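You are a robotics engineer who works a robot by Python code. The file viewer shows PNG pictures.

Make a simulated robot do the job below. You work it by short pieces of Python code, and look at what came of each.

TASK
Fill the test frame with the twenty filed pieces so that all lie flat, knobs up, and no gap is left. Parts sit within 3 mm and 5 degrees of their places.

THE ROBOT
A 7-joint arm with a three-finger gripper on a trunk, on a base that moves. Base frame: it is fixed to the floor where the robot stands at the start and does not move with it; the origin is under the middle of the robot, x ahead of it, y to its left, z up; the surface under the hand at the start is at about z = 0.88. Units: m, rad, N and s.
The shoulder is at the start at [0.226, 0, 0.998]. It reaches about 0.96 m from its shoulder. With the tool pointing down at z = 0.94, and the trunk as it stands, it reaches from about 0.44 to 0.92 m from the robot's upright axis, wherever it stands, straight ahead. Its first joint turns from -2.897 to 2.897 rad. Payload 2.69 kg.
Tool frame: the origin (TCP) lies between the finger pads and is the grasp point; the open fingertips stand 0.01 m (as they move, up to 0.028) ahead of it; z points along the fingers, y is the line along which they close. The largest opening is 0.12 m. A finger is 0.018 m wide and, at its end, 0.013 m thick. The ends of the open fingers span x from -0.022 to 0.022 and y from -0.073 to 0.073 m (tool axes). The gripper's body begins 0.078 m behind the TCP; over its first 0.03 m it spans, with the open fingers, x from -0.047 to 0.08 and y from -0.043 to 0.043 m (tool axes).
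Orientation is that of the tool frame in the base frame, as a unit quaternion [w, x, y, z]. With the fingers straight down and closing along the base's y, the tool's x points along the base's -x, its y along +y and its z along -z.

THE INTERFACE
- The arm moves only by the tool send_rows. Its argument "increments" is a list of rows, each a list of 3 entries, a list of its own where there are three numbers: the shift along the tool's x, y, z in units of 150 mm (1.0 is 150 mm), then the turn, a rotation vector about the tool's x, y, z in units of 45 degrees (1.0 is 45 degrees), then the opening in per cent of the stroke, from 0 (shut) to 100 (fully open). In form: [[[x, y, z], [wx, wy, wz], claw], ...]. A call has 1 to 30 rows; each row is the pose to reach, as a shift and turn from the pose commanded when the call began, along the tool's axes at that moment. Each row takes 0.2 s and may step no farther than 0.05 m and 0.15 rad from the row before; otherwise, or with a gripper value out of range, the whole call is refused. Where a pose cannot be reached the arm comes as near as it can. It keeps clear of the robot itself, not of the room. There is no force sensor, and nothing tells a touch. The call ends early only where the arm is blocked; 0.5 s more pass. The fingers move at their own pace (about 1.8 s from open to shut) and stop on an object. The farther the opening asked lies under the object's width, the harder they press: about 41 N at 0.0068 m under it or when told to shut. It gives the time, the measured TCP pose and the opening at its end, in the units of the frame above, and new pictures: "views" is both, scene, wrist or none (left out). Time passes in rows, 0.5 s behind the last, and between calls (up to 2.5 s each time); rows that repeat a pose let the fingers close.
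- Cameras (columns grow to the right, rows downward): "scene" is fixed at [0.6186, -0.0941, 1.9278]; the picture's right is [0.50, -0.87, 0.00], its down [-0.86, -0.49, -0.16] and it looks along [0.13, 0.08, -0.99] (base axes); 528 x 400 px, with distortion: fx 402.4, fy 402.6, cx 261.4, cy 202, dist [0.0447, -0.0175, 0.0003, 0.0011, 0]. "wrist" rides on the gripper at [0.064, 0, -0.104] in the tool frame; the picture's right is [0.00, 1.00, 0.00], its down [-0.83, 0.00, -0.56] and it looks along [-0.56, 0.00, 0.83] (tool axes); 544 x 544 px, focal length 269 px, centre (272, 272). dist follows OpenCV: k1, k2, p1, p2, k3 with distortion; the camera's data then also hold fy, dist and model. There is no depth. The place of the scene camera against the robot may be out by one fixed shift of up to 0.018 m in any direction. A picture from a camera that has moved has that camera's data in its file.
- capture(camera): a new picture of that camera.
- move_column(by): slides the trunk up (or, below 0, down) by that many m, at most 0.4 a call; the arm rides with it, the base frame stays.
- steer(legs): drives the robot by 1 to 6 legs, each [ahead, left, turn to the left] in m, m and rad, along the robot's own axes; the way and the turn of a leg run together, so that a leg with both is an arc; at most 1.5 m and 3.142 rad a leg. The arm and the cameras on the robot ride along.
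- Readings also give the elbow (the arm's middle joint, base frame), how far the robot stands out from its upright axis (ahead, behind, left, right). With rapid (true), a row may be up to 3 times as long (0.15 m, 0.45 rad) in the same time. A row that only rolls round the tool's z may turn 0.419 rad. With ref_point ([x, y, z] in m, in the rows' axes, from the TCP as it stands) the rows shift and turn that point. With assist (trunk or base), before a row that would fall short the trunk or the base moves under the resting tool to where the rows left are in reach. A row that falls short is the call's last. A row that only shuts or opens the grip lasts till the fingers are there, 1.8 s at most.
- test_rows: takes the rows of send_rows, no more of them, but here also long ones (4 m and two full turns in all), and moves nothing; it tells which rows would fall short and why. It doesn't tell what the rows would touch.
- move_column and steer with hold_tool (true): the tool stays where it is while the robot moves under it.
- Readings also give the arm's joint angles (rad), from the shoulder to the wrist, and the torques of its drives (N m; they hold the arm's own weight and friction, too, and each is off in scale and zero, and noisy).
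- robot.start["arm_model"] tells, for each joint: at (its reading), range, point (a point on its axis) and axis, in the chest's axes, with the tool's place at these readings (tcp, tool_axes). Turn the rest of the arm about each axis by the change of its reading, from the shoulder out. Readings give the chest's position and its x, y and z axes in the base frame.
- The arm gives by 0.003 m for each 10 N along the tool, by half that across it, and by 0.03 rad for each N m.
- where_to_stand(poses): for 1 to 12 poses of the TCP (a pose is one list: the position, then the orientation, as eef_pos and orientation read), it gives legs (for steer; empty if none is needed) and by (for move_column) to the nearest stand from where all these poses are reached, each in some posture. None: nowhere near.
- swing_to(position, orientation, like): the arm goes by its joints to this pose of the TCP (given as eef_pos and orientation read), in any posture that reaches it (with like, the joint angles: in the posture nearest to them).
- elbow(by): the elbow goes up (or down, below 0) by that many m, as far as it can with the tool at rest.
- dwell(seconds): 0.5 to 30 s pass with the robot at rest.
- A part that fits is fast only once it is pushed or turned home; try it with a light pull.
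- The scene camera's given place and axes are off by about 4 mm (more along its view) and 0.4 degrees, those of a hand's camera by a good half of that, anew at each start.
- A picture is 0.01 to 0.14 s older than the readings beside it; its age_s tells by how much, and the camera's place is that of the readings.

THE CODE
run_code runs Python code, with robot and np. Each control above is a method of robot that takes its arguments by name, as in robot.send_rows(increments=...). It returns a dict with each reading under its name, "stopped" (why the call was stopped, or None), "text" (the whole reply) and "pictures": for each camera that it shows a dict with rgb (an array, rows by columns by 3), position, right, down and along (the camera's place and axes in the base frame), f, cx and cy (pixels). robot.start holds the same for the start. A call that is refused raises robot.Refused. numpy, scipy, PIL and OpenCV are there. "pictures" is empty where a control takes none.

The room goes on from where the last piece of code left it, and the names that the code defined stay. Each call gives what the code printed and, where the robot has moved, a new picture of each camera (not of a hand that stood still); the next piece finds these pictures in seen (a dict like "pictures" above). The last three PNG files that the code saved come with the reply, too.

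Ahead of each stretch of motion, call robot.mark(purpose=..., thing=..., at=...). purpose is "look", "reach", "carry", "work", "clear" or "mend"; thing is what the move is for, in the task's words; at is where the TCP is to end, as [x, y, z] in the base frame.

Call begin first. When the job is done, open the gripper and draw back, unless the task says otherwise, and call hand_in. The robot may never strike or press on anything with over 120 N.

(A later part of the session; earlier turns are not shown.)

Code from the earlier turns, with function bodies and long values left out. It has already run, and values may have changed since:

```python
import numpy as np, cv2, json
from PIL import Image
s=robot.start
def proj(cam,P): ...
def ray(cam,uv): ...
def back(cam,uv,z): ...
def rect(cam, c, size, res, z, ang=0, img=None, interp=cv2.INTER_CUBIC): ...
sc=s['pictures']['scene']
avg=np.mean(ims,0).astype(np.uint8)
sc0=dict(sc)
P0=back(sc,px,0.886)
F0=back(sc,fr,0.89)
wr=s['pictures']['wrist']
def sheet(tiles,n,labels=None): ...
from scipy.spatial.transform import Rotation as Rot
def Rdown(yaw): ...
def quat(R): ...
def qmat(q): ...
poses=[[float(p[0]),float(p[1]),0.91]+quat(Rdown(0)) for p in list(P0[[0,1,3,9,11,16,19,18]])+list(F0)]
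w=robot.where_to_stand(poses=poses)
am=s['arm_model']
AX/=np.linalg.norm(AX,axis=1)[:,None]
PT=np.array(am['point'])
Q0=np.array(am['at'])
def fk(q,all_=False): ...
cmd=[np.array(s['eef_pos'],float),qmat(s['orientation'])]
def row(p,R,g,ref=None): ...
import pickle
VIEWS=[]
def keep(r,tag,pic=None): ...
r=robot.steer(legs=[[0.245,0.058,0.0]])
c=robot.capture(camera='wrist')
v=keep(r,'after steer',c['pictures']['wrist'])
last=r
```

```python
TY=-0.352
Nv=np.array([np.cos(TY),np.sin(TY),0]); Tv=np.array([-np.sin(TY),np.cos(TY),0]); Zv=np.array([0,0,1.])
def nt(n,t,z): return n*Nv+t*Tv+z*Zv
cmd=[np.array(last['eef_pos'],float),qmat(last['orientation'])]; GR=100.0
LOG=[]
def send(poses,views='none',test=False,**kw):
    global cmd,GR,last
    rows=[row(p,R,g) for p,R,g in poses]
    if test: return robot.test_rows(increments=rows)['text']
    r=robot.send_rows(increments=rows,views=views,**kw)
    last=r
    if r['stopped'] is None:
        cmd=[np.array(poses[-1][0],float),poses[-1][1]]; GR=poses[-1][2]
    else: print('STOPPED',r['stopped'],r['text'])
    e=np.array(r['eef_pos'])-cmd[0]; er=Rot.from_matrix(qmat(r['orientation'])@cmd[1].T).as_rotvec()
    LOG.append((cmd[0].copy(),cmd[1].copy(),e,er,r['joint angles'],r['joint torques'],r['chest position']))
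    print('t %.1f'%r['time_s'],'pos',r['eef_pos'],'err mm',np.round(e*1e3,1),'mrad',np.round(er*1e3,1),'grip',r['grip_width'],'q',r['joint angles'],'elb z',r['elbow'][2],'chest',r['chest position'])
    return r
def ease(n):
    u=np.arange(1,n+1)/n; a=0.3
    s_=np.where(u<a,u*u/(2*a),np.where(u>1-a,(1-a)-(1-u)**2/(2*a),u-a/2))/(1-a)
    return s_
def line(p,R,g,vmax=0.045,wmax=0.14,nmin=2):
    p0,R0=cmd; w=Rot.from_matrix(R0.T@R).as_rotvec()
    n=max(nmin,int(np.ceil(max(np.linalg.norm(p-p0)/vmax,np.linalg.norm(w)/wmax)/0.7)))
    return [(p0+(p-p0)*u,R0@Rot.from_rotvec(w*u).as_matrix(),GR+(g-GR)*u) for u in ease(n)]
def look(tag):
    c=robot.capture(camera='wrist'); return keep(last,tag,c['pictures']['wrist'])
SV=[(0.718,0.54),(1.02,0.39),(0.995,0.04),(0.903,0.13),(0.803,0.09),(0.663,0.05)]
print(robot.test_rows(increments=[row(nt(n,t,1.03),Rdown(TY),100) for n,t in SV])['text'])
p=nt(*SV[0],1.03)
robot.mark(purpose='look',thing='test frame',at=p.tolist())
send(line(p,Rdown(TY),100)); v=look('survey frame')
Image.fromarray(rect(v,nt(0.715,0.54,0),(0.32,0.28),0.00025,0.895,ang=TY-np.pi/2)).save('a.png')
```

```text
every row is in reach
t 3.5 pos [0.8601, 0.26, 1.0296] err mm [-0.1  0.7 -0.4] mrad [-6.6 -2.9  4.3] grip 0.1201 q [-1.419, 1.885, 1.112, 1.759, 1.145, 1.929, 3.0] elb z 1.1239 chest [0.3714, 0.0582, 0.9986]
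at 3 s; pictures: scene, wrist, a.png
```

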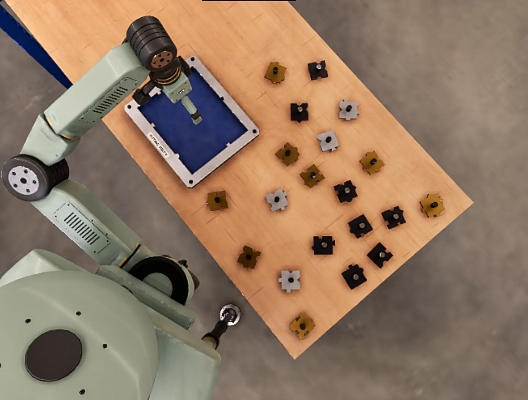

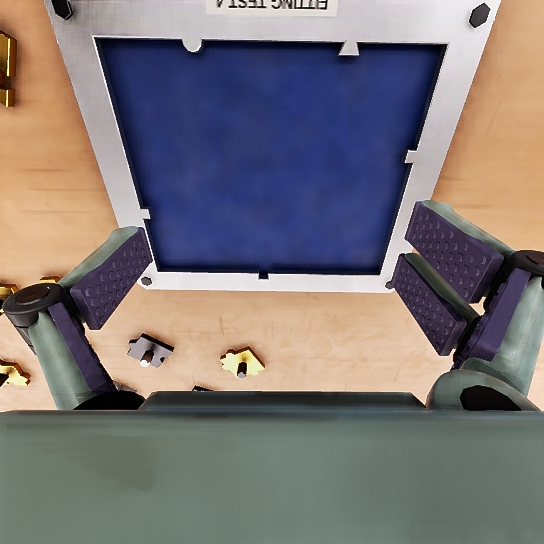

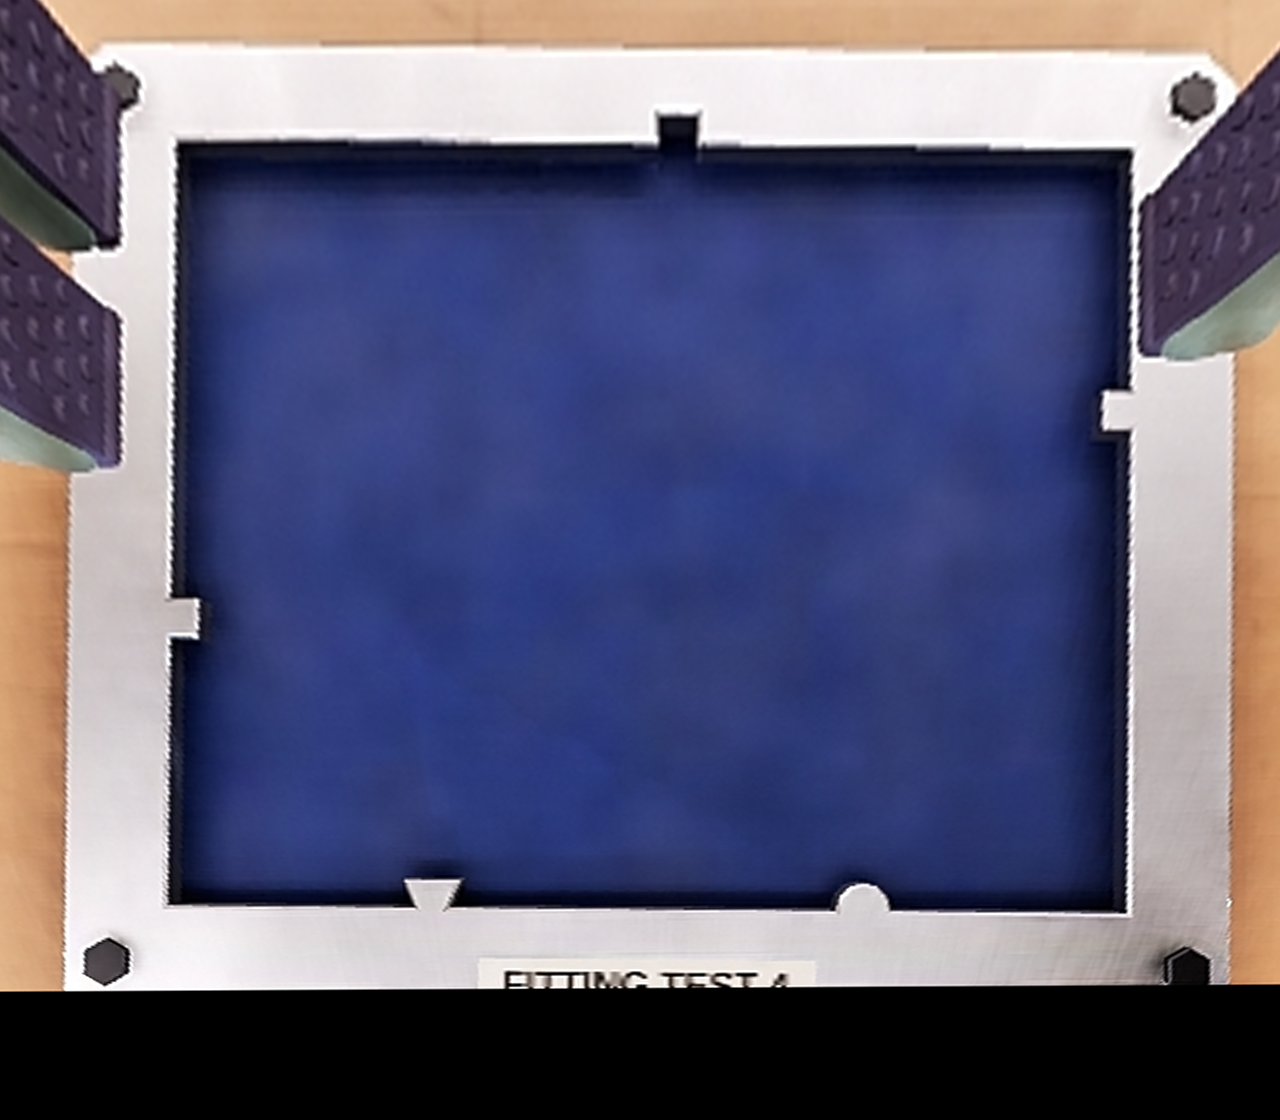

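```python
CAMP=np.array([0.0629,0.0003,-0.1017]); CAMR=VIEWS[0]['R'].T@np.stack([wr['right'],wr['down'],wr['along']],1)
def camat(p,R):
    A=R@CAMR
    return dict(position=p+R@CAMP,right=A[:,0],down=A[:,1],along=A[:,2],f=268.9,cx=272.,cy=272.)
MOPEN=np.zeros((544,544),np.uint8)
cv2.fillPoly(MOPEN,[np.array([(0,300),(8,290),(55,280),(112,228),(146,224),(156,263),(104,330),(90,334),(118,388),(150,388),(420,390),(432,378),(440,360),(388,285),(398,252),(403,238),(415,198),(452,199),(510,248),(544,246),(544,544),(0,544)])],1)
PE=P0+[-0.002,-0.007,0]
def vis(p,R,mask=MOPEN):
    cam=camat(p,R); out=[]
    for i,c in enumerate(PE):
        a=np.linspace(0,2*np.pi,24); pts=c+0.033*np.stack([np.cos(a),np.sin(a),0*a],1)
        uv=proj(cam,pts)
        if ((pts-cam['position'])@cam['along']).min()<0.01 or uv.min()<0 or uv.max()>543: continue
        if mask[uv[:,1].astype(int),uv[:,0].astype(int)].any(): continue
        d=c-cam['position']; out.append((i,int(np.degrees(np.arctan2(np.hypot(d[0],d[1]),-d[2])))))
    return out
SV2=[(1.015,0.40,0.0),(0.995,0.04,TY),(0.885,0.14,TY),(0.785,0.09,TY),(0.665,0.05,TY)]
for n,t,y in SV2: print(vis(nt(n,t,1.03),Rdown(y)))
print(robot.test_rows(increments=[row(nt(n,t,1.03),Rdown(y),100) for n,t,y in SV2])['text'])
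```

```text
[(0, 26), (1, 27), (2, 2), (3, 29)]
[(6, 27), (11, 31), (12, 12)]
[(5, 33), (6, 37), (7, 18), (8, 19), (13, 26)]
[(3, 57), (6, 49), (8, 37), (10, 28), (11, 55), (12, 45), (13, 33), (14, 13), (17, 32)]
[(8, 51), (13, 47), (14, 34), (15, 48), (16, 22), (18, 10), (19, 24)]
every row is in reach
at 3 s; pictures: scene, wrist
```

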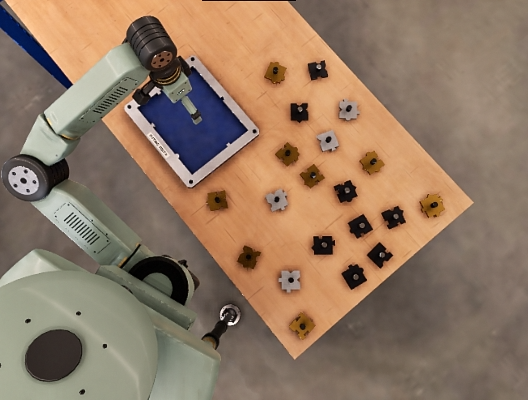

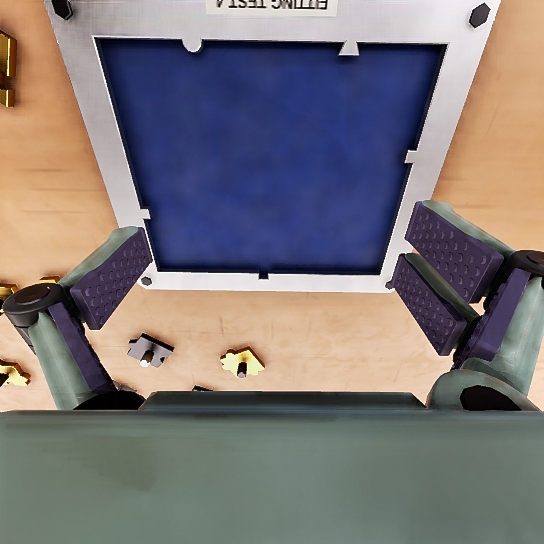

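```python
def best(n0,t0,y,need):
    c=[]
    for dn in np.arange(-.04,.041,.01):
        for dt in np.arange(-.04,.041,.01):
            vv=dict(vis(nt(n0+dn,t0+dt,1.03),Rdown(y)))
            if all(k in vv for k in need): c.append((max(vv[k] for k in need),n0+dn,t0+dt,vv))
    c.sort(key=lambda x:x[0]); return c[0] if c else None
b2=best(1.0,0.39,0.0,[0,1,2,3,4]); b4=best(0.885,0.13,TY,[5,7,8,13,15]); print(b2,b4)
if b2 and b4:
    SV2[0]=(b2[1],b2[2],0.0); SV2[2]=(b4[1],b4[2],TY)
    for k,(n,t,y) in enumerate(SV2):
        p=nt(n,t,1.03)
        robot.mark(purpose='look',thing='filed pieces',at=p.tolist())
        r=send(line(p,Rdown(y),100))
        if r['stopped']: break
        look('survey %d'%k)
    Image.fromarray(sheet([v['rgb'][:410] for v in VIEWS[3:]],3)).save('a.png')
```

```text
None (36, np.float64(0.875), np.float64(0.12000000000000001), {5: 36, 6: 39, 7: 23, 8: 21, 13: 23, 15: 36})
at 3 s; pictures: none, as the robot has not moved
```

```python
c=[]
for y in (-0.25,-0.15,0,0.15):
  for z in (1.03,1.05):
    for n in np.arange(0.96,1.03,.01):
      for t in np.arange(0.32,0.43,.01):
        vv=dict(vis(nt(n,t,z),Rdown(y)))
        if all(k in vv for k in range(5)): c.append((max(vv[k] for k in range(5)),y,z,round(n,3),round(t,3),vv))
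c.sort(key=lambda x:x[0])
for x in c[:3]+[x for x in c if x[1]>=-0.15][:6]: print(x)
```

```text
(25, -0.25, 1.05, np.float64(1.03), np.float64(0.38), {0: 25, 1: 23, 2: 2, 3: 25, 4: 23})
(26, -0.25, 1.05, np.float64(1.02), np.float64(0.38), {0: 25, 1: 25, 2: 1, 3: 26, 4: 23})
(26, -0.25, 1.05, np.float64(1.03), np.float64(0.39), {0: 23, 1: 23, 2: 4, 3: 26, 4: 25})
(26, -0.15, 1.05, np.float64(1.02), np.float64(0.38), {0: 26, 1: 25, 2: 0, 3: 26, 4: 22})
(27, -0.15, 1.05, np.float64(1.01), np.float64(0.38), {0: 27, 1: 27, 2: 1, 3: 27, 4: 22})
(28, -0.15, 1.05, np.float64(1.0), np.float64(0.38), {0: 27, 1: 28, 2: 3, 3: 28, 4: 23})
(28, -0.15, 1.05, np.float64(1.01), np.float64(0.39), {0: 25, 1: 26, 2: 2, 3: 28, 4: 24})
(28, -0.15, 1.05, np.float64(1.02), np.float64(0.37), {0: 28, 1: 26, 2: 2, 3: 25, 4: 20})
(28, 0, 1.05, np.float64(1.0), np.float64(0.39), {0: 27, 1: 28, 2: 3, 3: 28, 4: 23})
at 3 s; pictures: none, as the robot has not moved
```

```python
SV3=[(1.005,0.38,1.05,-0.15),(0.995,0.04,1.03,TY),(0.875,0.12,1.03,TY),(0.785,0.09,1.03,TY),(0.665,0.05,1.03,TY)]
tt=robot.test_rows(increments=[row(nt(n,t,z),Rdown(y),100) for n,t,z,y in SV3])['text']; print(tt)
if tt.startswith('every'):
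    for k,(n,t,z,y) in enumerate(SV3):
        p=nt(n,t,z)
        robot.mark(purpose='look',thing='filed pieces',at=p.tolist())
        r=send(line(p,Rdown(y),100))
        if r['stopped']: break
        look('survey %d'%k)
    Image.fromarray(sheet([v['rgb'][:410] for v in VIEWS[3:]],3)).save('a.png')
```

```text
every row is in reach
t 6.0 pos [1.0754, 0.0097, 1.0492] err mm [ 1.  -0.5 -0.8] mrad [-4.1 -1.7 -2.2] grip 0.1201 q [-0.456, 2.023, 1.468, 0.967, 1.239, 1.897, 2.707] elb z 1.1558 chest [0.3715, 0.0572, 0.9966]
t 8.7 pos [0.9468, -0.3041, 1.0326] err mm [-1.   1.4  2.6] mrad [-4.3 -1.3  4.3] grip 0.1201 q [0.059, 2.028, 1.504, 1.073, 1.189, 1.833, 2.293] elb z 1.159 chest [0.3708, 0.0579, 0.9974]
t 10.2 pos [0.8617, -0.1885, 1.0321] err mm [-1.   0.5  2.1] mrad [-7.  -4.9  6.2] grip 0.1201 q [-0.389, 2.016, 1.239, 1.677, 1.08, 1.81, 2.066] elb z 1.1608 chest [0.3708, 0.0576, 0.9972]
t 11.4 pos [0.7688, -0.1858, 1.0319] err mm [0.9 0.4 1.9] mrad [-5.  -5.2  6.2] grip 0.1201 q [-0.435, 2.023, 1.115, 1.932, 0.979, 1.782, 1.826] elb z 1.1714 chest [0.37, 0.0578, 0.998]
t 12.9 pos [0.639, -0.1819, 1.0294] err mm [-2.5  0.4 -0.6] mrad [-5.  -5.2  6.2] grip 0.1201 q [-0.342, 2.007, 0.932, 2.183, 0.845, 1.77, 1.431] elb z 1.1679 chest [0.3698, 0.0578, 0.9982]
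at 13 s; pictures: scene, wrist, a.png
```

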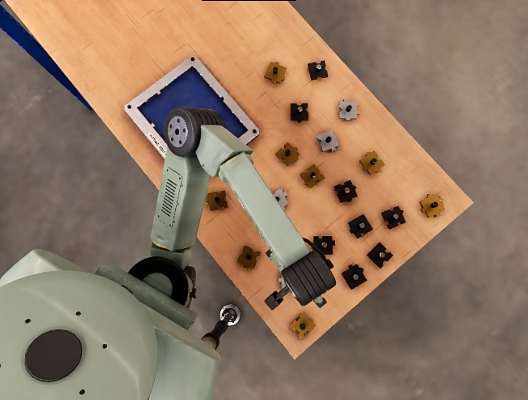

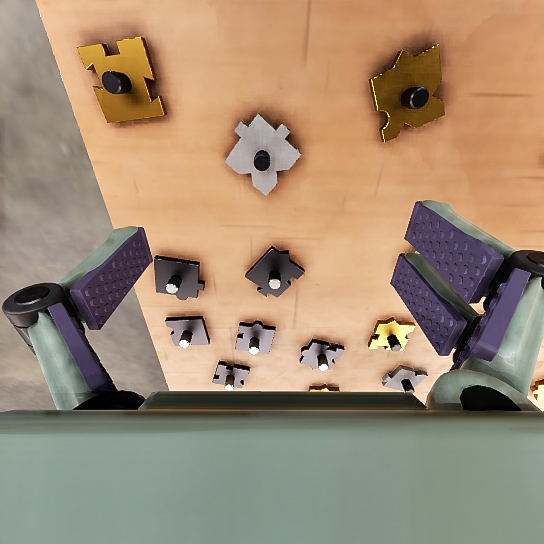

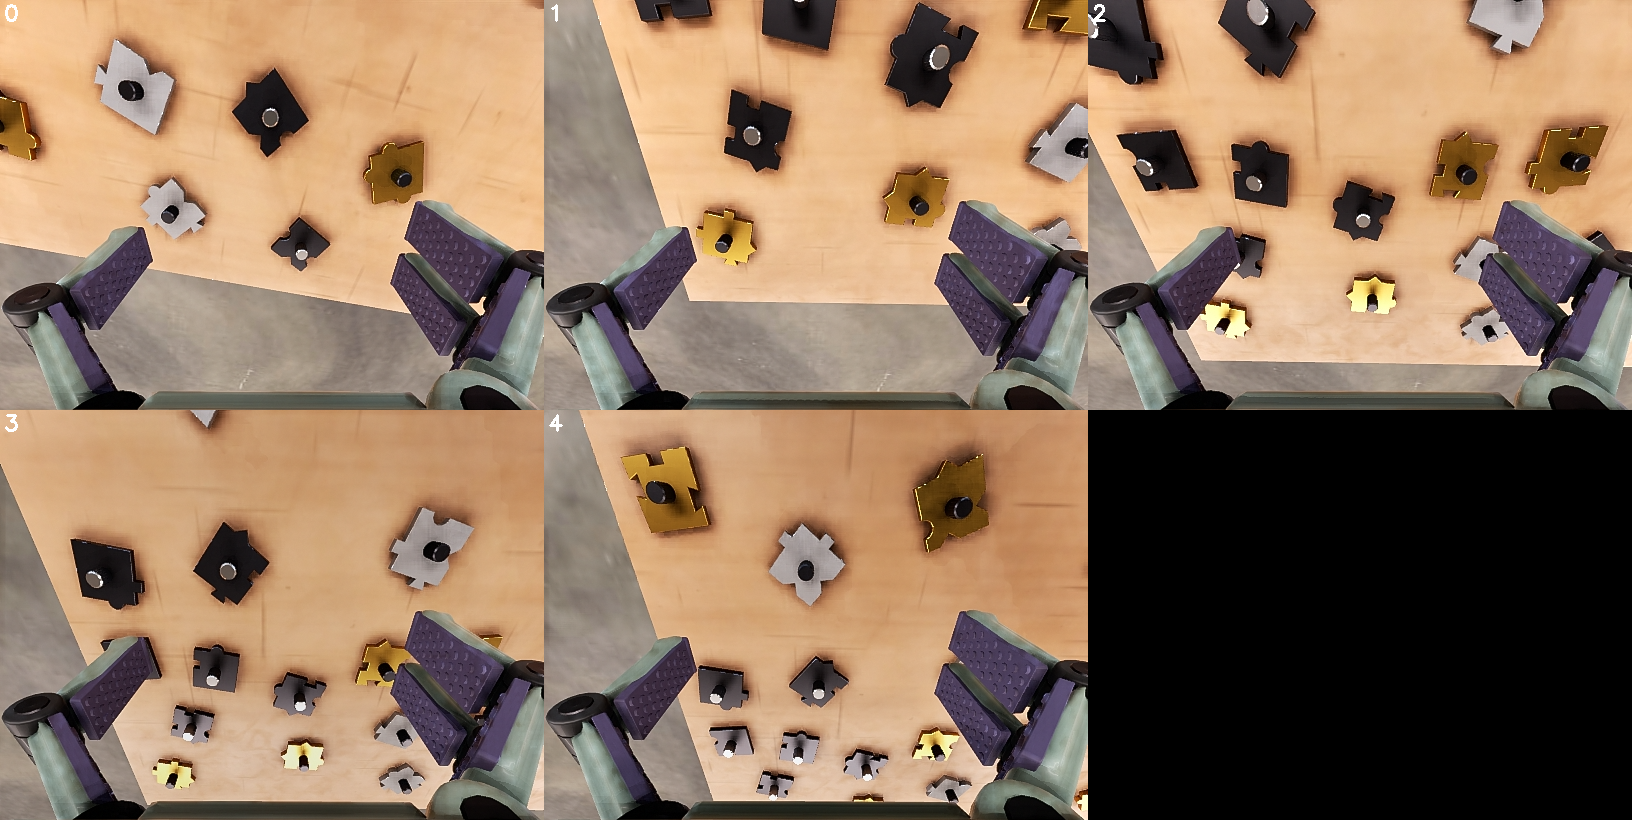

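```python
for v in VIEWS: print(v['tag'],np.round(v['R'].T@(v['position']-v['eef'])*1e3,1),np.round(Rot.from_matrix(CAMR.T@v['R'].T@np.stack([v['right'],v['down'],v['along']],1)).as_rotvec()*1e3,1),v['age_s'])
bv={0:3,1:3,2:3,3:3,4:3,5:5,6:4,7:5,8:4,9:0,10:6,11:4,12:4,13:5,14:6,15:5,16:7,17:6,18:7,19:7}
tiles=[rect(VIEWS[bv[i]],PE[i],0.085,0.00025,0.888) for i in range(20)]
Image.fromarray(sheet(tiles,5)).save('a.png')
```

```text
start [  63.1   -0.3 -101.9] [ 0.  0. -0.] 0.046
after steer [  62.8    0.4 -101.6] [-3.3 -2.5 -1.6] 0.023
survey frame [  61.6   -0.7 -104.6] [-0.8 -0.4  1.8] 0.034
survey 0 [  62.8    0.3 -104.3] [1.2 1.1 2.5] 0.047
survey 1 [ 6.300e+01 -1.000e-01 -1.023e+02] [0.4 1.5 0.1] 0.026
survey 2 [  62.3    0.5 -102.6] [-0.9  0.1  0. ] 0.024
survey 3 [  63.7    0.8 -102.9] [ 0.6 -0.8 -0.1] 0.023
survey 4 [  63.1    0.5 -102.8] [ 1.  -1.2  1.2] 0.054
at 13 s; pictures: a.png
```

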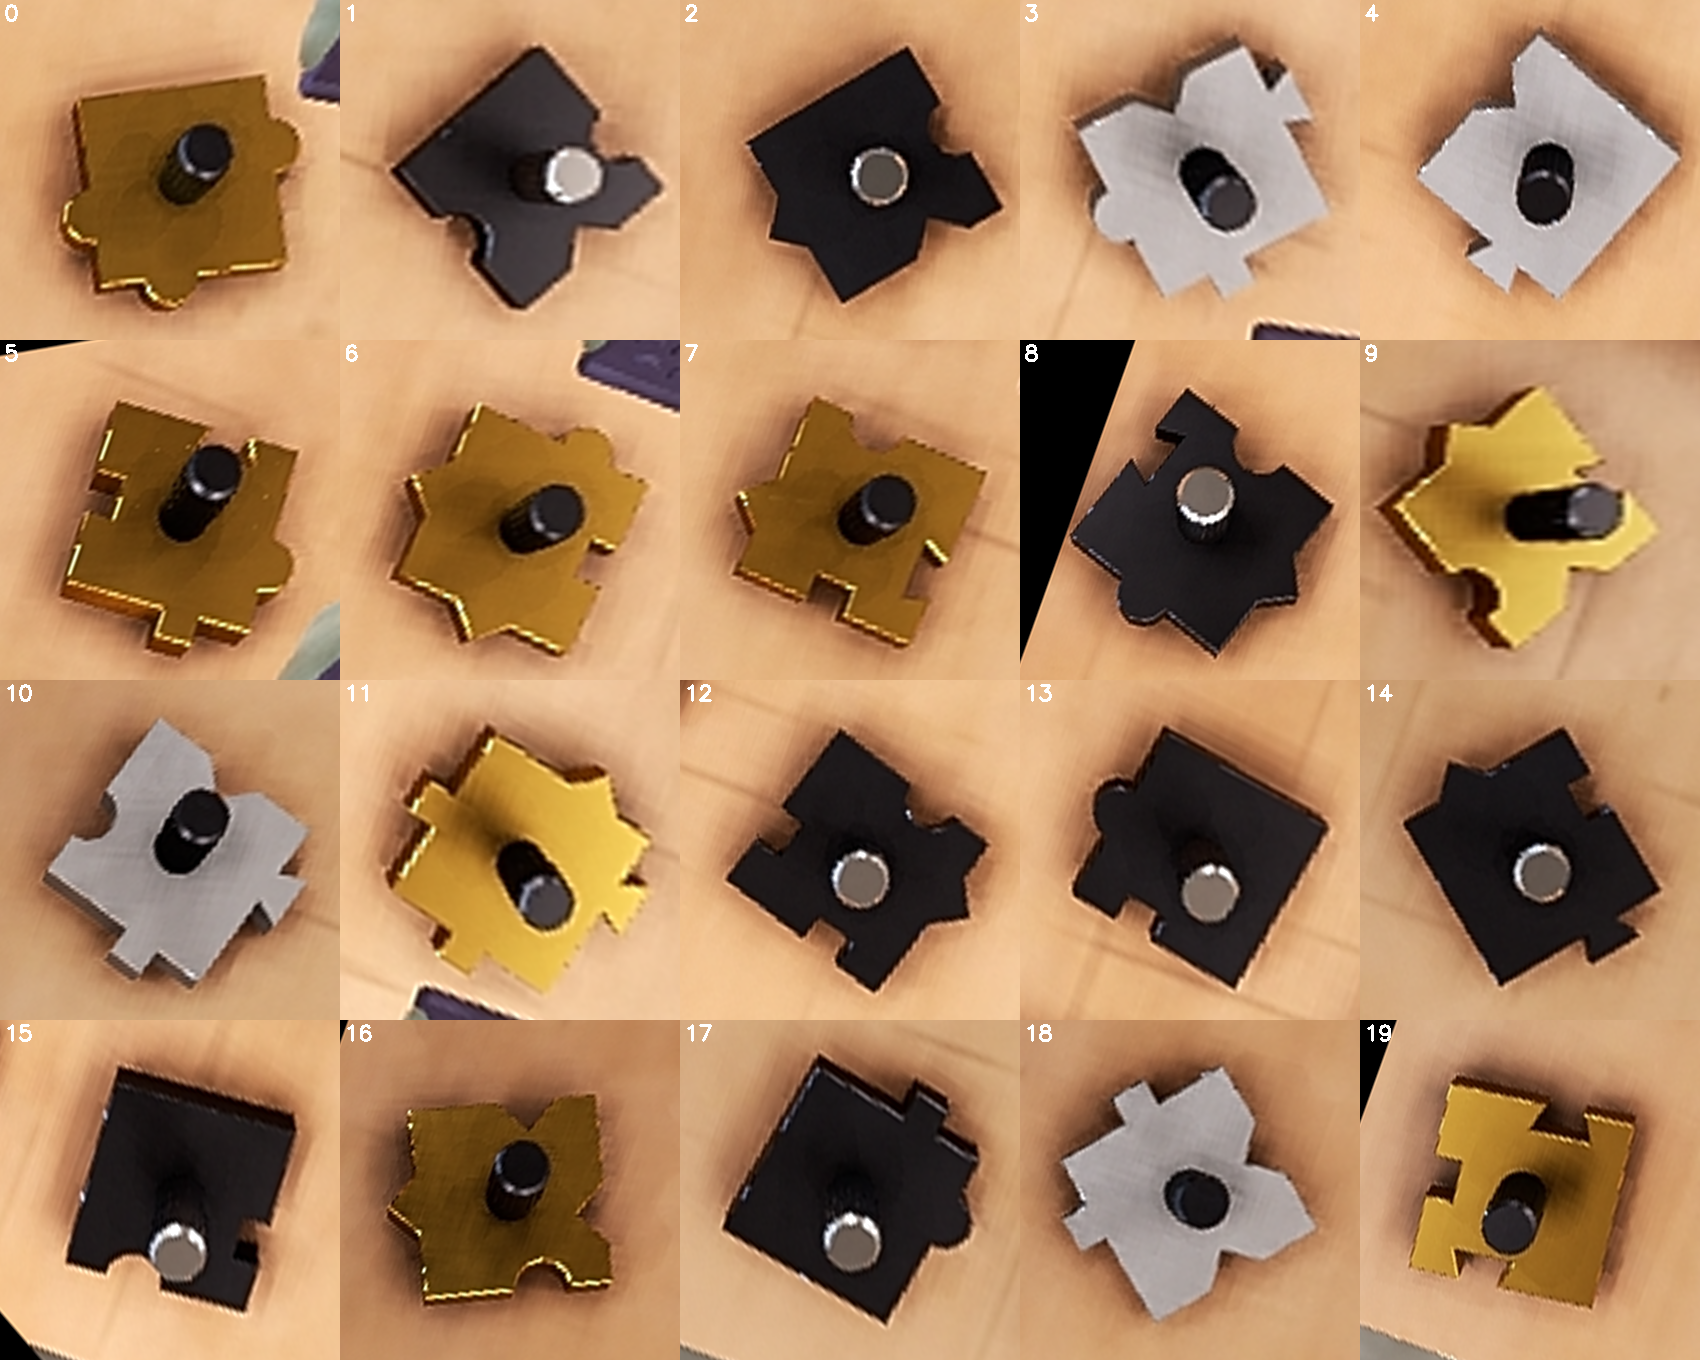

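```python
CO={0:[(82,101),(99,288),(281,263),(263,77)],1:[(538,47),(397,168),(522,305),(661,187)],2:[(908,47),(748,142),(843,302),(1002,206)],
3:[(1238,45),(1077,125),(1166,296),(1329,212)],4:[(1539,32),(1418,177),(1560,298),(1680,156)],5:[(120,401),(68,582),(248,632),(299,451)],
6:[(479,403),(394,571),(562,653),(647,486)],7:[(817,397),(737,571),(908,644),(987,472)],8:[(1188,388),(1072,536),(1216,655),(1333,507)],
9:[(1538,388),(1397,510),(1516,648),(1658,527)],10:[(160,718),(48,868),(195,980),(308,831)],11:[(490,735),(391,885),(544,992),(650,840)],
12:[(840,729),(726,878),(874,992),(987,844)],13:[(1163,733),(1072,893),(1236,988),(1326,828)],14:[(1564,728),(1404,823),(1501,986),(1660,889)],
15:[(117,1082),(67,1263),(247,1311),(294,1131)],16:[(407,1110),(426,1297),(610,1283),(595,1094)],17:[(817,1065),(724,1226),(886,1324),(978,1160)],
18:[(1223,1067),(1062,1161),(1156,1322),(1316,1228)],19:[(1451,1087),(1410,1270),(1593,1307),(1634,1121)]}
PP={}
for i,c in CO.items():
    c=np.array(c,float)-[340*(i%5)+169.5,340*(i//5)+169.5]; z=(c[:,0]-1j*c[:,1])*0.00025
    m=z.mean(); k=np.mean((z-m)*np.exp(-1j*(np.pi*3/4+np.arange(4)*np.pi/2)))
    PP[i]=np.array([PE[i][0]+m.real,PE[i][1]+m.imag,np.angle(k)])
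    print(i,np.round(PP[i],4),round(abs(k)*2**.5*1e3,1))
def gridtile(t,res):
    t=t.copy(); c=(t.shape[0]-1)/2
    for d in (-10,-5,0,5,10):
        x=int(round(c+d*1e-3/res)); L=14 if d==0 else 7
        for a,b in (((x,0),(x,L)),((x,t.shape[0]-1),(x,t.shape[0]-1-L)),((0,x),(L,x)),((t.shape[0]-1,x),(t.shape[0]-1-L,x))): cv2.line(t,a,b,(0,0,255),1)
    return t
tiles=[gridtile(rect(VIEWS[bv[i]],PP[i],0.07,0.0002,0.888,ang=PP[i][2]),0.0002) for i in range(20)]
Image.fromarray(sheet(tiles,5)).save('a.png')
```

```text
0 [1.096  0.1273 0.1136] 46.3
1 [ 1.1592  0.0293 -0.8523] 46.2
2 [ 1.03    0.0155 -1.0336] 46.4
3 [ 1.0982 -0.0965 -1.0916] 46.6
4 [ 0.996  -0.0902 -0.706 ] 46.8
5 [ 0.9091 -0.0161 -0.2744] 46.8
6 [ 0.9991 -0.2238 -0.4631] 46.9
7 [ 0.8894 -0.1025 -0.4202] 47.0
8 [ 0.8971 -0.1993 -0.6779] 46.9
9 [ 0.7035  0.0812 -0.8601] 46.2
10 [ 0.7841 -0.0516 -0.6483] 46.6
11 [ 0.9739 -0.411  -0.5958] 46.4
12 [ 0.8971 -0.3386 -0.6563] 46.7
13 [ 0.834  -0.2739 -0.5206] 46.6
14 [ 0.7411 -0.2132 -1.0313] 46.8
15 [ 0.7933 -0.3512 -0.2639] 46.5
16 [ 0.6181 -0.064   0.0854] 46.9
17 [ 0.7101 -0.3191 -0.5281] 46.9
18 [ 0.6213 -0.1844 -1.0428] 46.5
19 [ 0.5377 -0.2634 -0.2052] 46.9
at 13 s; pictures: a.png
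```

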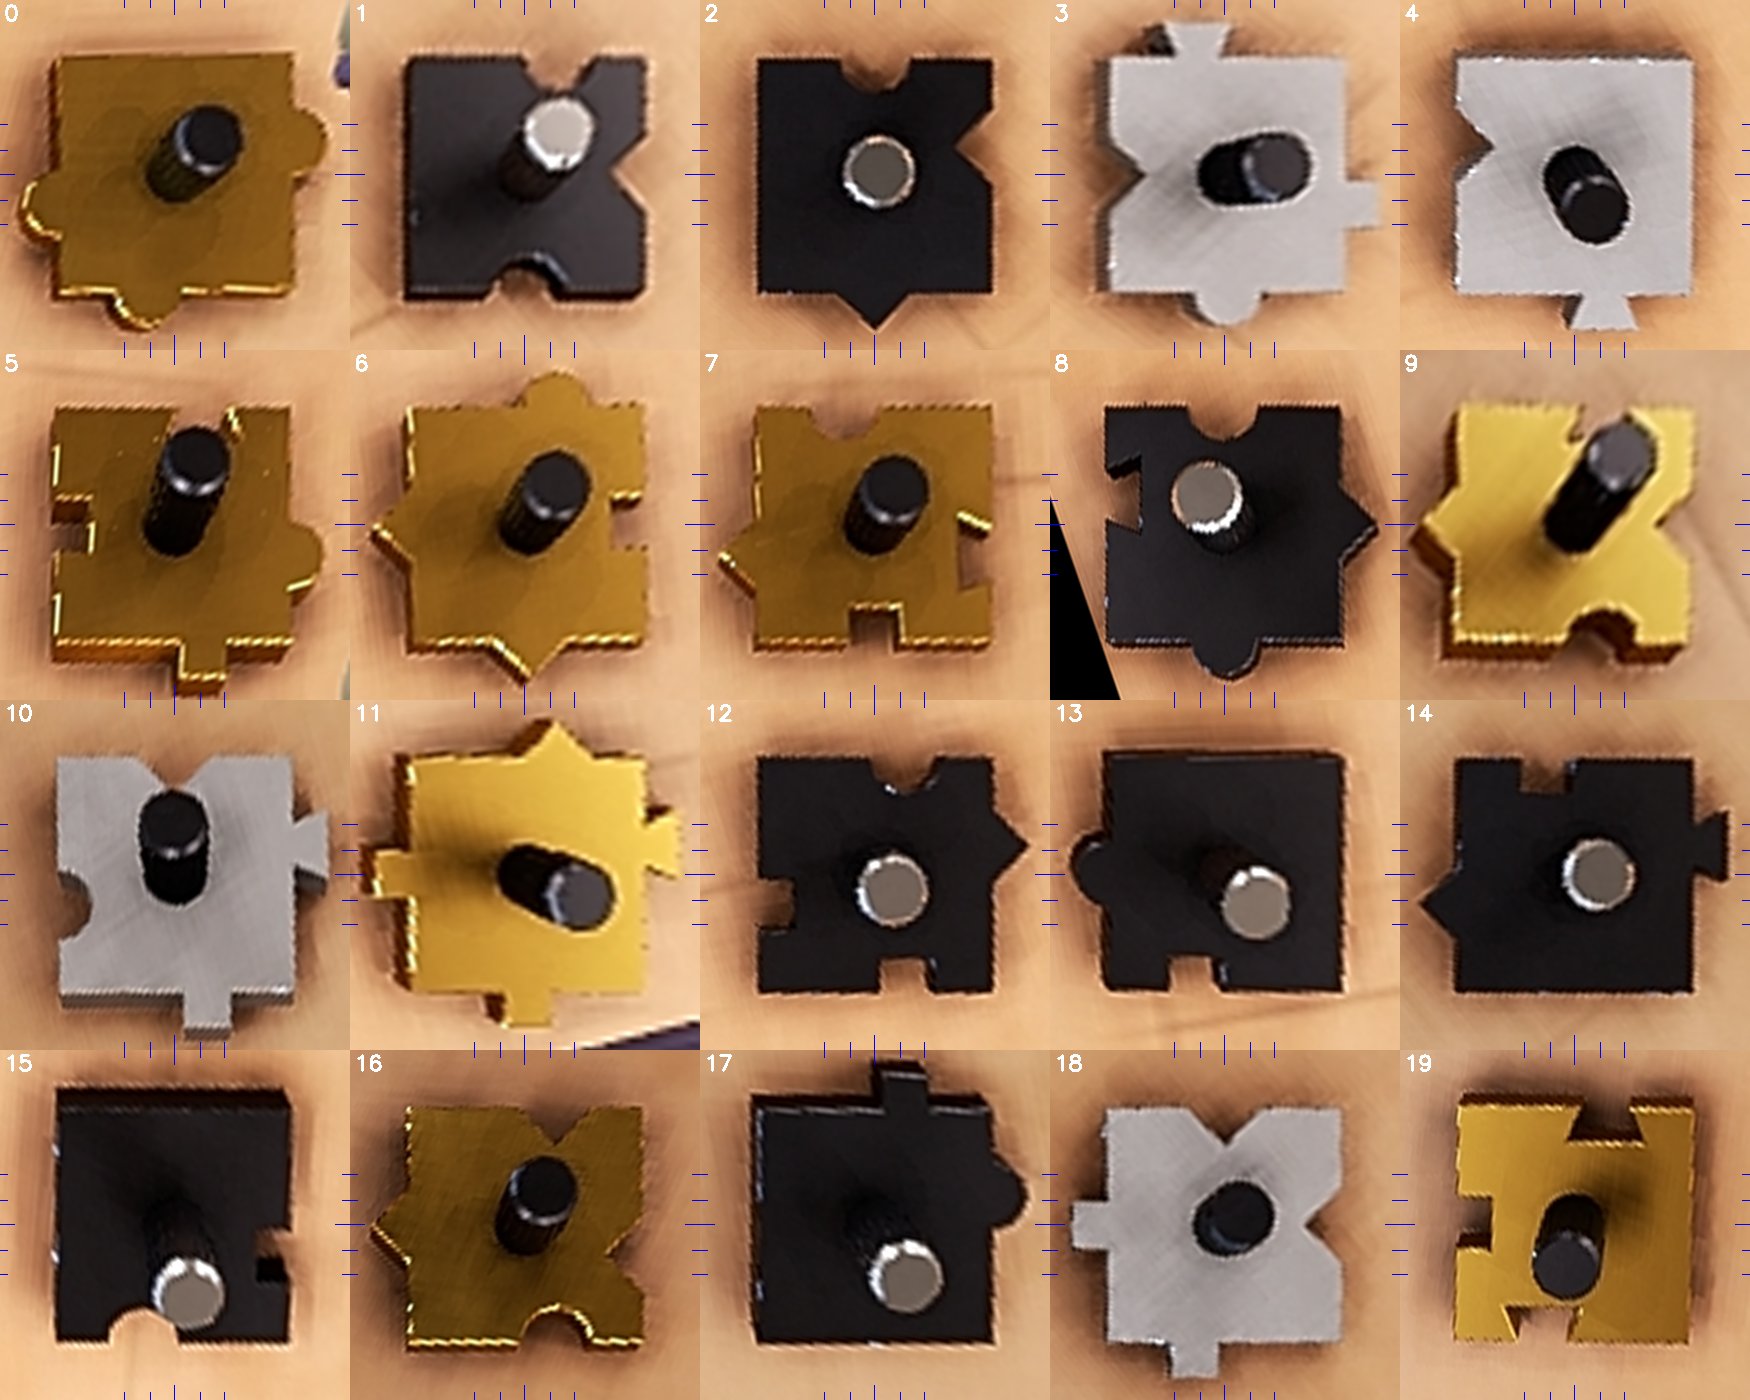

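```python
# edges E,N,W,S: (shape, +tab/-notch, offset along v for E/W, along u for N/S)
raw={0:'R+1 F R+-1 R+-1',1:'V-0 R-1 F R-0',2:'V-1 R-0 F V+0',3:'Q+-1 D+-1 V-0 R+0',4:'F F V-1 D+1',5:'R+-1 D-1 Q-0 Q+1',6:'Q-0 R+1 V+0 V+0',
7:'D--1 R--1 V+-1 Q-0',8:'V+0 R-0 D-1 R+0',9:'V-0 D-1 V+0 R-1',10:'D+1 V-0 R--1 Q+1',11:'D+1 V+1 Q+0 Q+0',12:'V+1 R-1 Q--1 Q-1',13:'F F R+0 Q--1',
14:'D+1 Q--1 V+-1 F',15:'Q--1 F F R--1',16:'V--1 V-1 V+0 R-1',17:'R+1 Q+1 F F',18:'V-0 V-0 Q+0 Q+-1',19:'F D-1 Q-0 D--1'}
SG=[1,-1,-1,1]  # to counter-clockwise offset
EDG={}
for i,sx in raw.items():
    EDG[i]=[('F',0,0) if t=='F' else (t[0],1 if t[1]=='+' else -1,int(t[2:])*SG[k]) for k,t in enumerate(sx.split())]
mate=lambda e:(e[0],-e[1],-e[2])
# what a piece's side must be at the frame: key (i,j,side)
NEED={(1,0,3):('D',-1,-1),(3,0,3):('R',-1,1),(0,1,2):('Q',-1,0),(4,2,0):('Q',-1,1),(2,3,1):('Q',1,-1)}
sols=[];deep=[0]
def rec(k,g,used):
    deep[0]=max(deep[0],k)
    if k==20: sols.append(dict(g)); return
    i,j=k%5,k//5
    for p in range(20):
        if p in used: continue
        for r_ in range(4):
            e=[EDG[p][(sd-r_)%4] for sd in range(4)]
            ok=True
            for sd,(di,dj) in enumerate([(1,0),(0,1),(-1,0),(0,-1)]):
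                a,b=i+di,j+dj
                if not(0<=a<5 and 0<=b<4): ok&=e[sd]==NEED.get((i,j,sd),('F',0,0))
                elif (a,b) in g: ok&=e[sd]==mate(g[a,b][2][(sd+2)%4])
            if ok: g[i,j]=(p,r_,e); rec(k+1,g,used|{p}); del g[i,j]
rec(0,{},frozenset())
print(len(sols),deep)
for g in sols:
    for j in (3,2,1,0): print([g[i,j][:2] for i in range(5)])
    print()
```

```text
1 [20]
[(4, 1), (19, 1), (3, 1), (1, 3), (17, 2)]
[(14, 3), (18, 3), (6, 3), (16, 3), (12, 2)]
[(5, 0), (9, 3), (11, 2), (7, 3), (0, 3)]
[(13, 2), (8, 1), (2, 1), (10, 1), (15, 2)]
at 13 s; pictures: none, as the robot has not moved
```

```python
from scipy.optimize import least_squares
from scipy.ndimage import map_coordinates
SOL={g[0]:(ij,g[1]) for ij,g in sols[0].items()}
SH=dict(h=23.4,off=6.0,Qw1=4.7,Qd1=7.,Qw0=5.3,Qd0=7.,Vw1=6.8,Vd1=6.8,Vw0=7.2,Vd0=7.2,Da1=3.6,Db1=6.6,Dd1=7.,Da0=4.6,Db0=7.6,Dd0=7.,Rr1=6.5,Re1=0.5,Rr0=7.3,Re0=-0.5)
def feat(e,S):
    # polyline (along, out) in mm
    t,p,o=e
    if t=='F': return np.zeros((0,2))
    k='1' if p>0 else '0'
    if t=='Q': w,d=S['Qw'+k],S['Qd'+k]; P=[(-w,0),(-w,d),(w,d),(w,0)]
    if t=='V': w,d=S['Vw'+k],S['Vd'+k]; P=[(-w,0),(0,d),(w,0)]
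    if t=='D': a,b,d=S['Da'+k],S['Db'+k],S['Dd'+k]; P=[(-a,0),(-b,d),(b,d),(a,0)]
    if t=='R':
        r_,e_=S['Rr'+k],S['Re'+k]; a0=np.arcsin(-e_/r_); a=np.linspace(np.pi-a0,a0,13); P=np.stack([r_*np.cos(a),e_+r_*np.sin(a)],1)
    P=np.array(P,float); return np.stack([P[:,0]+o*S['off'],P[:,1]*p],1)
DIRS=np.array([(1,0),(0,1),(-1,0),(0,-1)],float)
def outline(i,S=None):
    S=S or SH; h=S['h']; out=[]
    for k in range(4):
        n=DIRS[k]; t=DIRS[(k+1)%4]; f=feat(EDG[i][k],S)
        out.append((h*n-h*t)[None]); out.append(f[:,:1]*t+(h+f[:,1:])*n)
    return np.vstack(out)*1e-3
def sampler(poly,step=0.0012,trim=0.0011):
    idx=[];fr=[]
    L=np.linalg.norm(np.roll(poly,-1,0)-poly,axis=1)
    for k,l in enumerate(L):
        if l<0.003: idx.append(k); fr.append(0.5)
        else:
            n=max(1,int((l-2*trim)/step)+1)
            for u in np.linspace(trim,l-trim,n): idx.append(k); fr.append(u/l)
    return np.array(idx),np.array(fr)
def samp(poly,sm):
    a=poly[sm[0]]; b=np.roll(poly,-1,0)[sm[0]]; t=(b-a)/np.linalg.norm(b-a,axis=1)[:,None]
    return a+(b-a)*sm[1][:,None],t
SM={i:sampler(outline(i)) for i in range(20)}
def Rz(a): c,s_=np.cos(a),np.sin(a); return np.array([[c,-s_,0],[s_,c,0],[0,0,1]])
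def P3(p,z): return np.column_stack([p,np.full(len(p),z)])
def mkcam(p,A,f=268.9): return dict(position=p,right=A[:,0],down=A[:,1],along=A[:,2],f=f,cx=272.,cy=272.)
def camA(v): 
    return Rot.from_matrix(np.stack([v['right'],v['down'],v['along']],1)).as_matrix()
def inpoly(poly,pts):
    x,y=pts[:,0][:,None],pts[:,1][:,None]; a=poly; b=np.roll(poly,-1,0)
    with np.errstate(all='ignore'):
        c=((a[:,1]>y)!=(b[:,1]>y))&(x<(b[:,0]-a[:,0])*(y-a[:,1])/(b[:,1]-a[:,1])+a[:,0])
    return c.sum(1)%2==1
def cylocc(C,P,base,ax,r,H):
    # is the segment P->C blocked by the cylinder
    out=np.zeros(len(P),bool); d=C-P; da=d@ax; pa=(P-base)@ax
    for hh in np.linspace(0,H,9):
        t=(hh-pa)/da; X=P+d*t[:,None]-base-hh*ax
        out|=(np.linalg.norm(X,axis=1)<r)&(t>-1e-3)
    return out
def lin(img): return img.astype(np.float32)
def findedge(img,uv,n,rng=3.0,sig=1.0):
    d=np.arange(-rng-1,rng+1.01,0.25); t=np.stack([-n[:,1],n[:,0]],1)
    prof=0
    for o in (-0.7,0,0.7):
        X=uv[:,None,:]+n[:,None,:]*d[None,:,None]+t[:,None,:]*o
        prof=prof+cv2.remap(img,X[...,0].astype(np.float32),X[...,1].astype(np.float32),cv2.INTER_CUBIC)/3
    g=np.linalg.norm(prof[:,4:]-prof[:,:-4],axis=2); dd=d[2:-2]
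    w=g*np.exp(-dd**2/(2*(rng*sig)**2))
    pk=np.zeros_like(g,bool); pk[:,1:-1]=(g[:,1:-1]>=g[:,:-2])&(g[:,1:-1]>=g[:,2:])
    k=np.clip(np.argmax(w*pk,1),1,len(dd)-2); ii=np.arange(len(k))
    a,b,c=g[ii,k-1],g[ii,k],g[ii,k+1]
    off=dd[k]+0.25*np.clip(0.5*(a-c)/np.minimum(a-2*b+c,-1e-6),-1,1)
    return off,b*pk[ii,k]
def imgnormal(cam,P,T):
    uv=proj(cam,P); t=proj(cam,P+T*1e-4)-uv; t/=np.linalg.norm(t,axis=1)[:,None]
    return uv,np.stack([-t[:,1],t[:,0]],1)
def okpix(uv,mask):
    ok=(uv[:,0]>3)&(uv[:,0]<540)&(uv[:,1]>3)&(uv[:,1]<540)
    q=np.clip(np.round(uv).astype(int),0,543); return ok&(mask[q[:,1],q[:,0]]==0)
MO=cv2.dilate(MOPEN,np.ones((7,7),np.uint8))
def piece_meas(img,cam,i,o,Rm,th,mask,rng,S=None,kh=0.03,minc=18):
    # o: centre of the top face, Rm: its axes. Gives sample ids, level (0 top, 1 bottom), edge points and normals in the picture
    poly=outline(i,S); p,t=samp(poly,SM[i]); T=P3(t,0)@Rm.T; Nn=P3(np.stack([t[:,1],-t[:,0]],1),0)@Rm.T
    Pt=o+P3(p,0)@Rm.T; C=cam['position']; face=((C-Pt)*Nn).sum(1)>0
    P=Pt-face[:,None]*th*Rm[:,2]
    if ((P-C)@cam['along']).min()<0.02: return None
    uv,n=imgnormal(cam,P,T)
    top=proj(cam,o+P3(poly,0)@Rm.T); bot=proj(cam,o+P3(poly,-th)@Rm.T); mid=proj(cam,o+P3(poly,-th/2)@Rm.T)
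    outn=proj(cam,P+Nn*1e-4)-uv; n*=np.sign((outn*n).sum(1))[:,None]
    ok=okpix(uv,mask)&~cylocc(C,P,o,Rm[:,2],0.0095,kh)
    for pl in (top,bot,mid): ok&=~inpoly(pl,uv+n*1.2)
    if ok.sum()<8: return None
    ids=np.where(ok)[0]; off,g=findedge(img,uv[ids],n[ids],rng)
    k=g>minc; ids=ids[k]
    return dict(ids=ids,lev=face[ids].astype(float),e=uv[ids]+n[ids]*off[k][:,None],n=n[ids],g=g[k])
def piece_res(cam,i,o,Rm,th,m,pts=None):
    p=(samp(outline(i),SM[i])[0] if pts is None else pts)[m['ids']]
    P=o+np.column_stack([p,-th*m['lev']])@Rm.T
    return ((proj(cam,P)-m['e'])*m['n']).sum(1)
for v in VIEWS: v['img']=lin(v['rgb'])
# each piece in each view on its own, at a guessed height
ZT,TH=0.888,0.008
IND={}
for k,v in enumerate(VIEWS):
    for i in range(20):
        x=PP[i].copy(); m=None
        for rng in (5,3,2):
            m=piece_meas(v['img'],v,i,np.array([x[0],x[1],ZT]),Rz(x[2]),TH,MO,rng)
            if m is None or len(m['ids'])<50: m=None; break
            pts=samp(outline(i),SM[i])[0]
            f=least_squares(lambda x:piece_res(v,i,np.array([x[0],x[1],ZT]),Rz(x[2]),TH,m,pts),x,loss='soft_l1',f_scale=0.5,x_scale=[1e-3,1e-3,.03]); x=f.x
        if m is not None:
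            IND[k,i]=x; d=x[:2]-v['position'][:2]
            print(k,i,len(m['ids']),'d',np.round((x-PP[i])*1e3,1),'rel',np.round(d,3),'rms',round(np.median(abs(f.fun))*1.48,2))
```

```text
0 9 121 d [  0.9  -0.  -36.9] rel [0.197 0.018] rms 0.89
0 10 81 d [  4.1  -4.9 -16. ] rel [ 0.28 -0.12] rms 0.49
0 16 67 d [ 2.2 -1.9  2.4] rel [ 0.113 -0.129] rms 0.29
0 18 52 d [ 3.2 -5.7  4.7] rel [ 0.117 -0.254] rms 0.19
1 2 86 d [-0.2 -6.5  3.3] rel [ 0.278 -0.114] rms 0.18
1 7 58 d [ 1.6 -4.5 -2.5] rel [ 0.139 -0.23 ] rms 0.29
1 9 73 d [  2.3   1.4 -36. ] rel [-0.046 -0.041] rms 0.52
1 10 73 d [ 1.3 -3.8 14.1] rel [ 0.033 -0.179] rms 0.43
2 0 100 d [ 6.2 -2.1 24.6] rel [ 0.301 -0.156] rms 0.34
2 2 115 d [-1.1  0.5 -5. ] rel [ 0.227 -0.265] rms 0.34
3 0 142 d [ 0.4  1.1 15.5] rel [0.083 0.108] rms 0.33
3 1 133 d [ 1.1 -0.3  0.3] rel [0.147 0.009] rms 0.11
3 2 152 d [-0.3 -0.1 -1.2] rel [ 0.017 -0.004] rms 0.33
3 3 122 d [ 1.9 -3.4  0. ] rel [ 0.087 -0.12 ] rms 0.33
3 4 156 d [-0.4 -1.3  0.3] rel [-0.018 -0.111] rms 1.5
3 6 60 d [-0.6 -2.8 15.2] rel [-0.015 -0.246] rms 0.54
4 4 77 d [ 2.6  1.8 -3.2] rel [0.111 0.194] rms 0.15
4 6 147 d [ 1.8  0.7 28.5] rel [0.114 0.059] rms 1.11
4 7 50 d [-0.7  0.4  5.1] rel [0.001 0.18 ] rms 0.28
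4 8 146 d [-0.1  0.6  6.2] rel [0.01  0.084] rms 0.3
4 11 126 d [ 1.6 -2.4 -9.9] rel [ 0.088 -0.131] rms 1.44
4 12 165 d [ 0.2 -0.5  0.2] rel [ 0.01  -0.057] rms 0.22
4 13 69 d [  0.6  -1.  -11.3] rel [-0.053  0.007] rms 0.31
4 15 54 d [ -0.3  -1.3 -11.1] rel [-0.094 -0.07 ] rms 0.19
5 3 52 d [ 6.   1.1 19. ] rel [0.301 0.071] rms 0.35
5 4 63 d [ 2.1  1.  -0.7] rel [0.195 0.077] rms 0.37
5 5 129 d [0.1 0.3 6.9] rel [0.106 0.15 ] rms 0.52
5 6 121 d [ 4.5 -0.7 16.1] rel [ 0.201 -0.058] rms 0.72
5 7 151 d [ 0.5  0.6 -4.9] rel [0.087 0.064] rms 0.55
5 8 157 d [-0.2  1.2  6.7] rel [ 0.094 -0.032] rms 0.18
5 10 67 d [0.8 0.5 8.4] rel [-0.018  0.115] rms 0.33
5 11 83 d [ 5.  -4.6 34.4] rel [ 0.176 -0.249] rms 0.64
5 12 71 d [0.1 0.4 5. ] rel [ 0.094 -0.172] rms 0.26
5 13 153 d [ 0.4 -0.3 -6.3] rel [ 0.032 -0.108] rms 0.21
5 14 107 d [ 1.7 -0.9 -1.2] rel [-0.06  -0.048] rms 0.28
5 15 133 d [-0.3 -0.7 -8.6] rel [-0.01  -0.186] rms 0.29
5 17 64 d [ 1.7 -1.3  2.9] rel [-0.091 -0.154] rms 0.23
6 3 109 d [  1.2  -0.8 198.3] rel [0.391 0.066] rms 1.41
6 4 69 d [ 0.4  3.6 22.4] rel [0.288 0.076] rms 0.28
6 6 116 d [ 5.3 -0.6 17.7] rel [ 0.296 -0.061] rms 0.72
6 7 92 d [  0.4   2.5 -34.6] rel [0.181 0.063] rms 1.13
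6 8 130 d [-1.8  1.6  1. ] rel [ 0.187 -0.035] rms 0.19
6 10 118 d [ 2.1  2.4 13.5] rel [0.078 0.114] rms 0.34
6 11 96 d [ 5.4 -4.4 27.8] rel [ 0.271 -0.252] rms 0.5
6 12 132 d [-1.7  0.6  8.6] rel [ 0.187 -0.175] rms 0.39
6 13 135 d [-1.2  0.1 -4.8] rel [ 0.124 -0.111] rms 0.3
6 14 167 d [ 0.  -0.3 -4.1] rel [ 0.032 -0.051] rms 0.2
6 17 132 d [-0.1 -0.7  0.5] rel [ 0.001 -0.157] rms 0.22
7 4 74 d [  3.9  -1.9 -14.8] rel [0.421 0.067] rms 0.16
7 7 108 d [  1.9   0.  -20.3] rel [0.312 0.057] rms 0.58
7 8 117 d [ -5.2   0.3 -12.5] rel [ 0.313 -0.039] rms 0.46
7 12 88 d [ 2.2 -6.2 -1.9] rel [ 0.32  -0.185] rms 0.21
7 13 99 d [  1.6  -5.2 -17.4] rel [ 0.256 -0.12 ] rms 0.32
7 14 134 d [-2.3 -1.3 -9.5] rel [ 0.159 -0.055] rms 0.25
7 15 118 d [ -2.6  -3.3 148.7] rel [ 0.211 -0.195] rms 1.16
7 16 136 d [0.5 1.1 0.5] rel [0.039 0.097] rms 1.24
7 17 113 d [-2.4 -1.3  5.4] rel [ 0.128 -0.161] rms 0.33
7 18 159 d [ 0.  -0.2  1.6] rel [ 0.042 -0.025] rms 0.53
7 19 139 d [ -0.6  -2.1 -18.1] rel [-0.042 -0.106] rms 0.52
at 13 s; pictures: none, as the robot has not moved
```

```python
def crop(img,c,half,z,polys=(),pts=(),interp=cv2.INTER_CUBIC):
    n=int(2*half*z); g=(np.arange(n)-(n-1)/2)/z
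    X,Y=np.meshgrid(c[0]+g,c[1]+g)
    t=cv2.remap(img,X.astype(np.float32),Y.astype(np.float32),interp); t=np.clip(t,0,255).astype(np.uint8)
    tf=lambda p:np.round(((np.asarray(p)-c)*z+(n-1)/2)*16).astype(np.int32)
    for pl,col in polys: cv2.polylines(t,[tf(pl)],True,col,1,cv2.LINE_AA,4)
    for ps,col in pts:
        for p in tf(ps): cv2.circle(t,tuple(int(a) for a in p),20,col,-1,cv2.LINE_AA,4)
    return t
tl=[]
for k,i in [(3,4),(7,16),(4,6),(6,10),(4,11),(5,8)]:
    v=VIEWS[k]; x=IND[k,i]; o=np.array([x[0],x[1],ZT]); c=proj(v,o)
    m=piece_meas(v['img'],v,i,o,Rz(x[2]),TH,MO,2)
    tl.append(crop(v['rgb'],c,56,5,pts=[(m['e'][m['lev']==0],(0,255,0)),(m['e'][m['lev']==1],(0,128,255))]))
Image.fromarray(sheet(tl,3)).save('a.png')
```

```text
at 13 s; pictures: a.png
```

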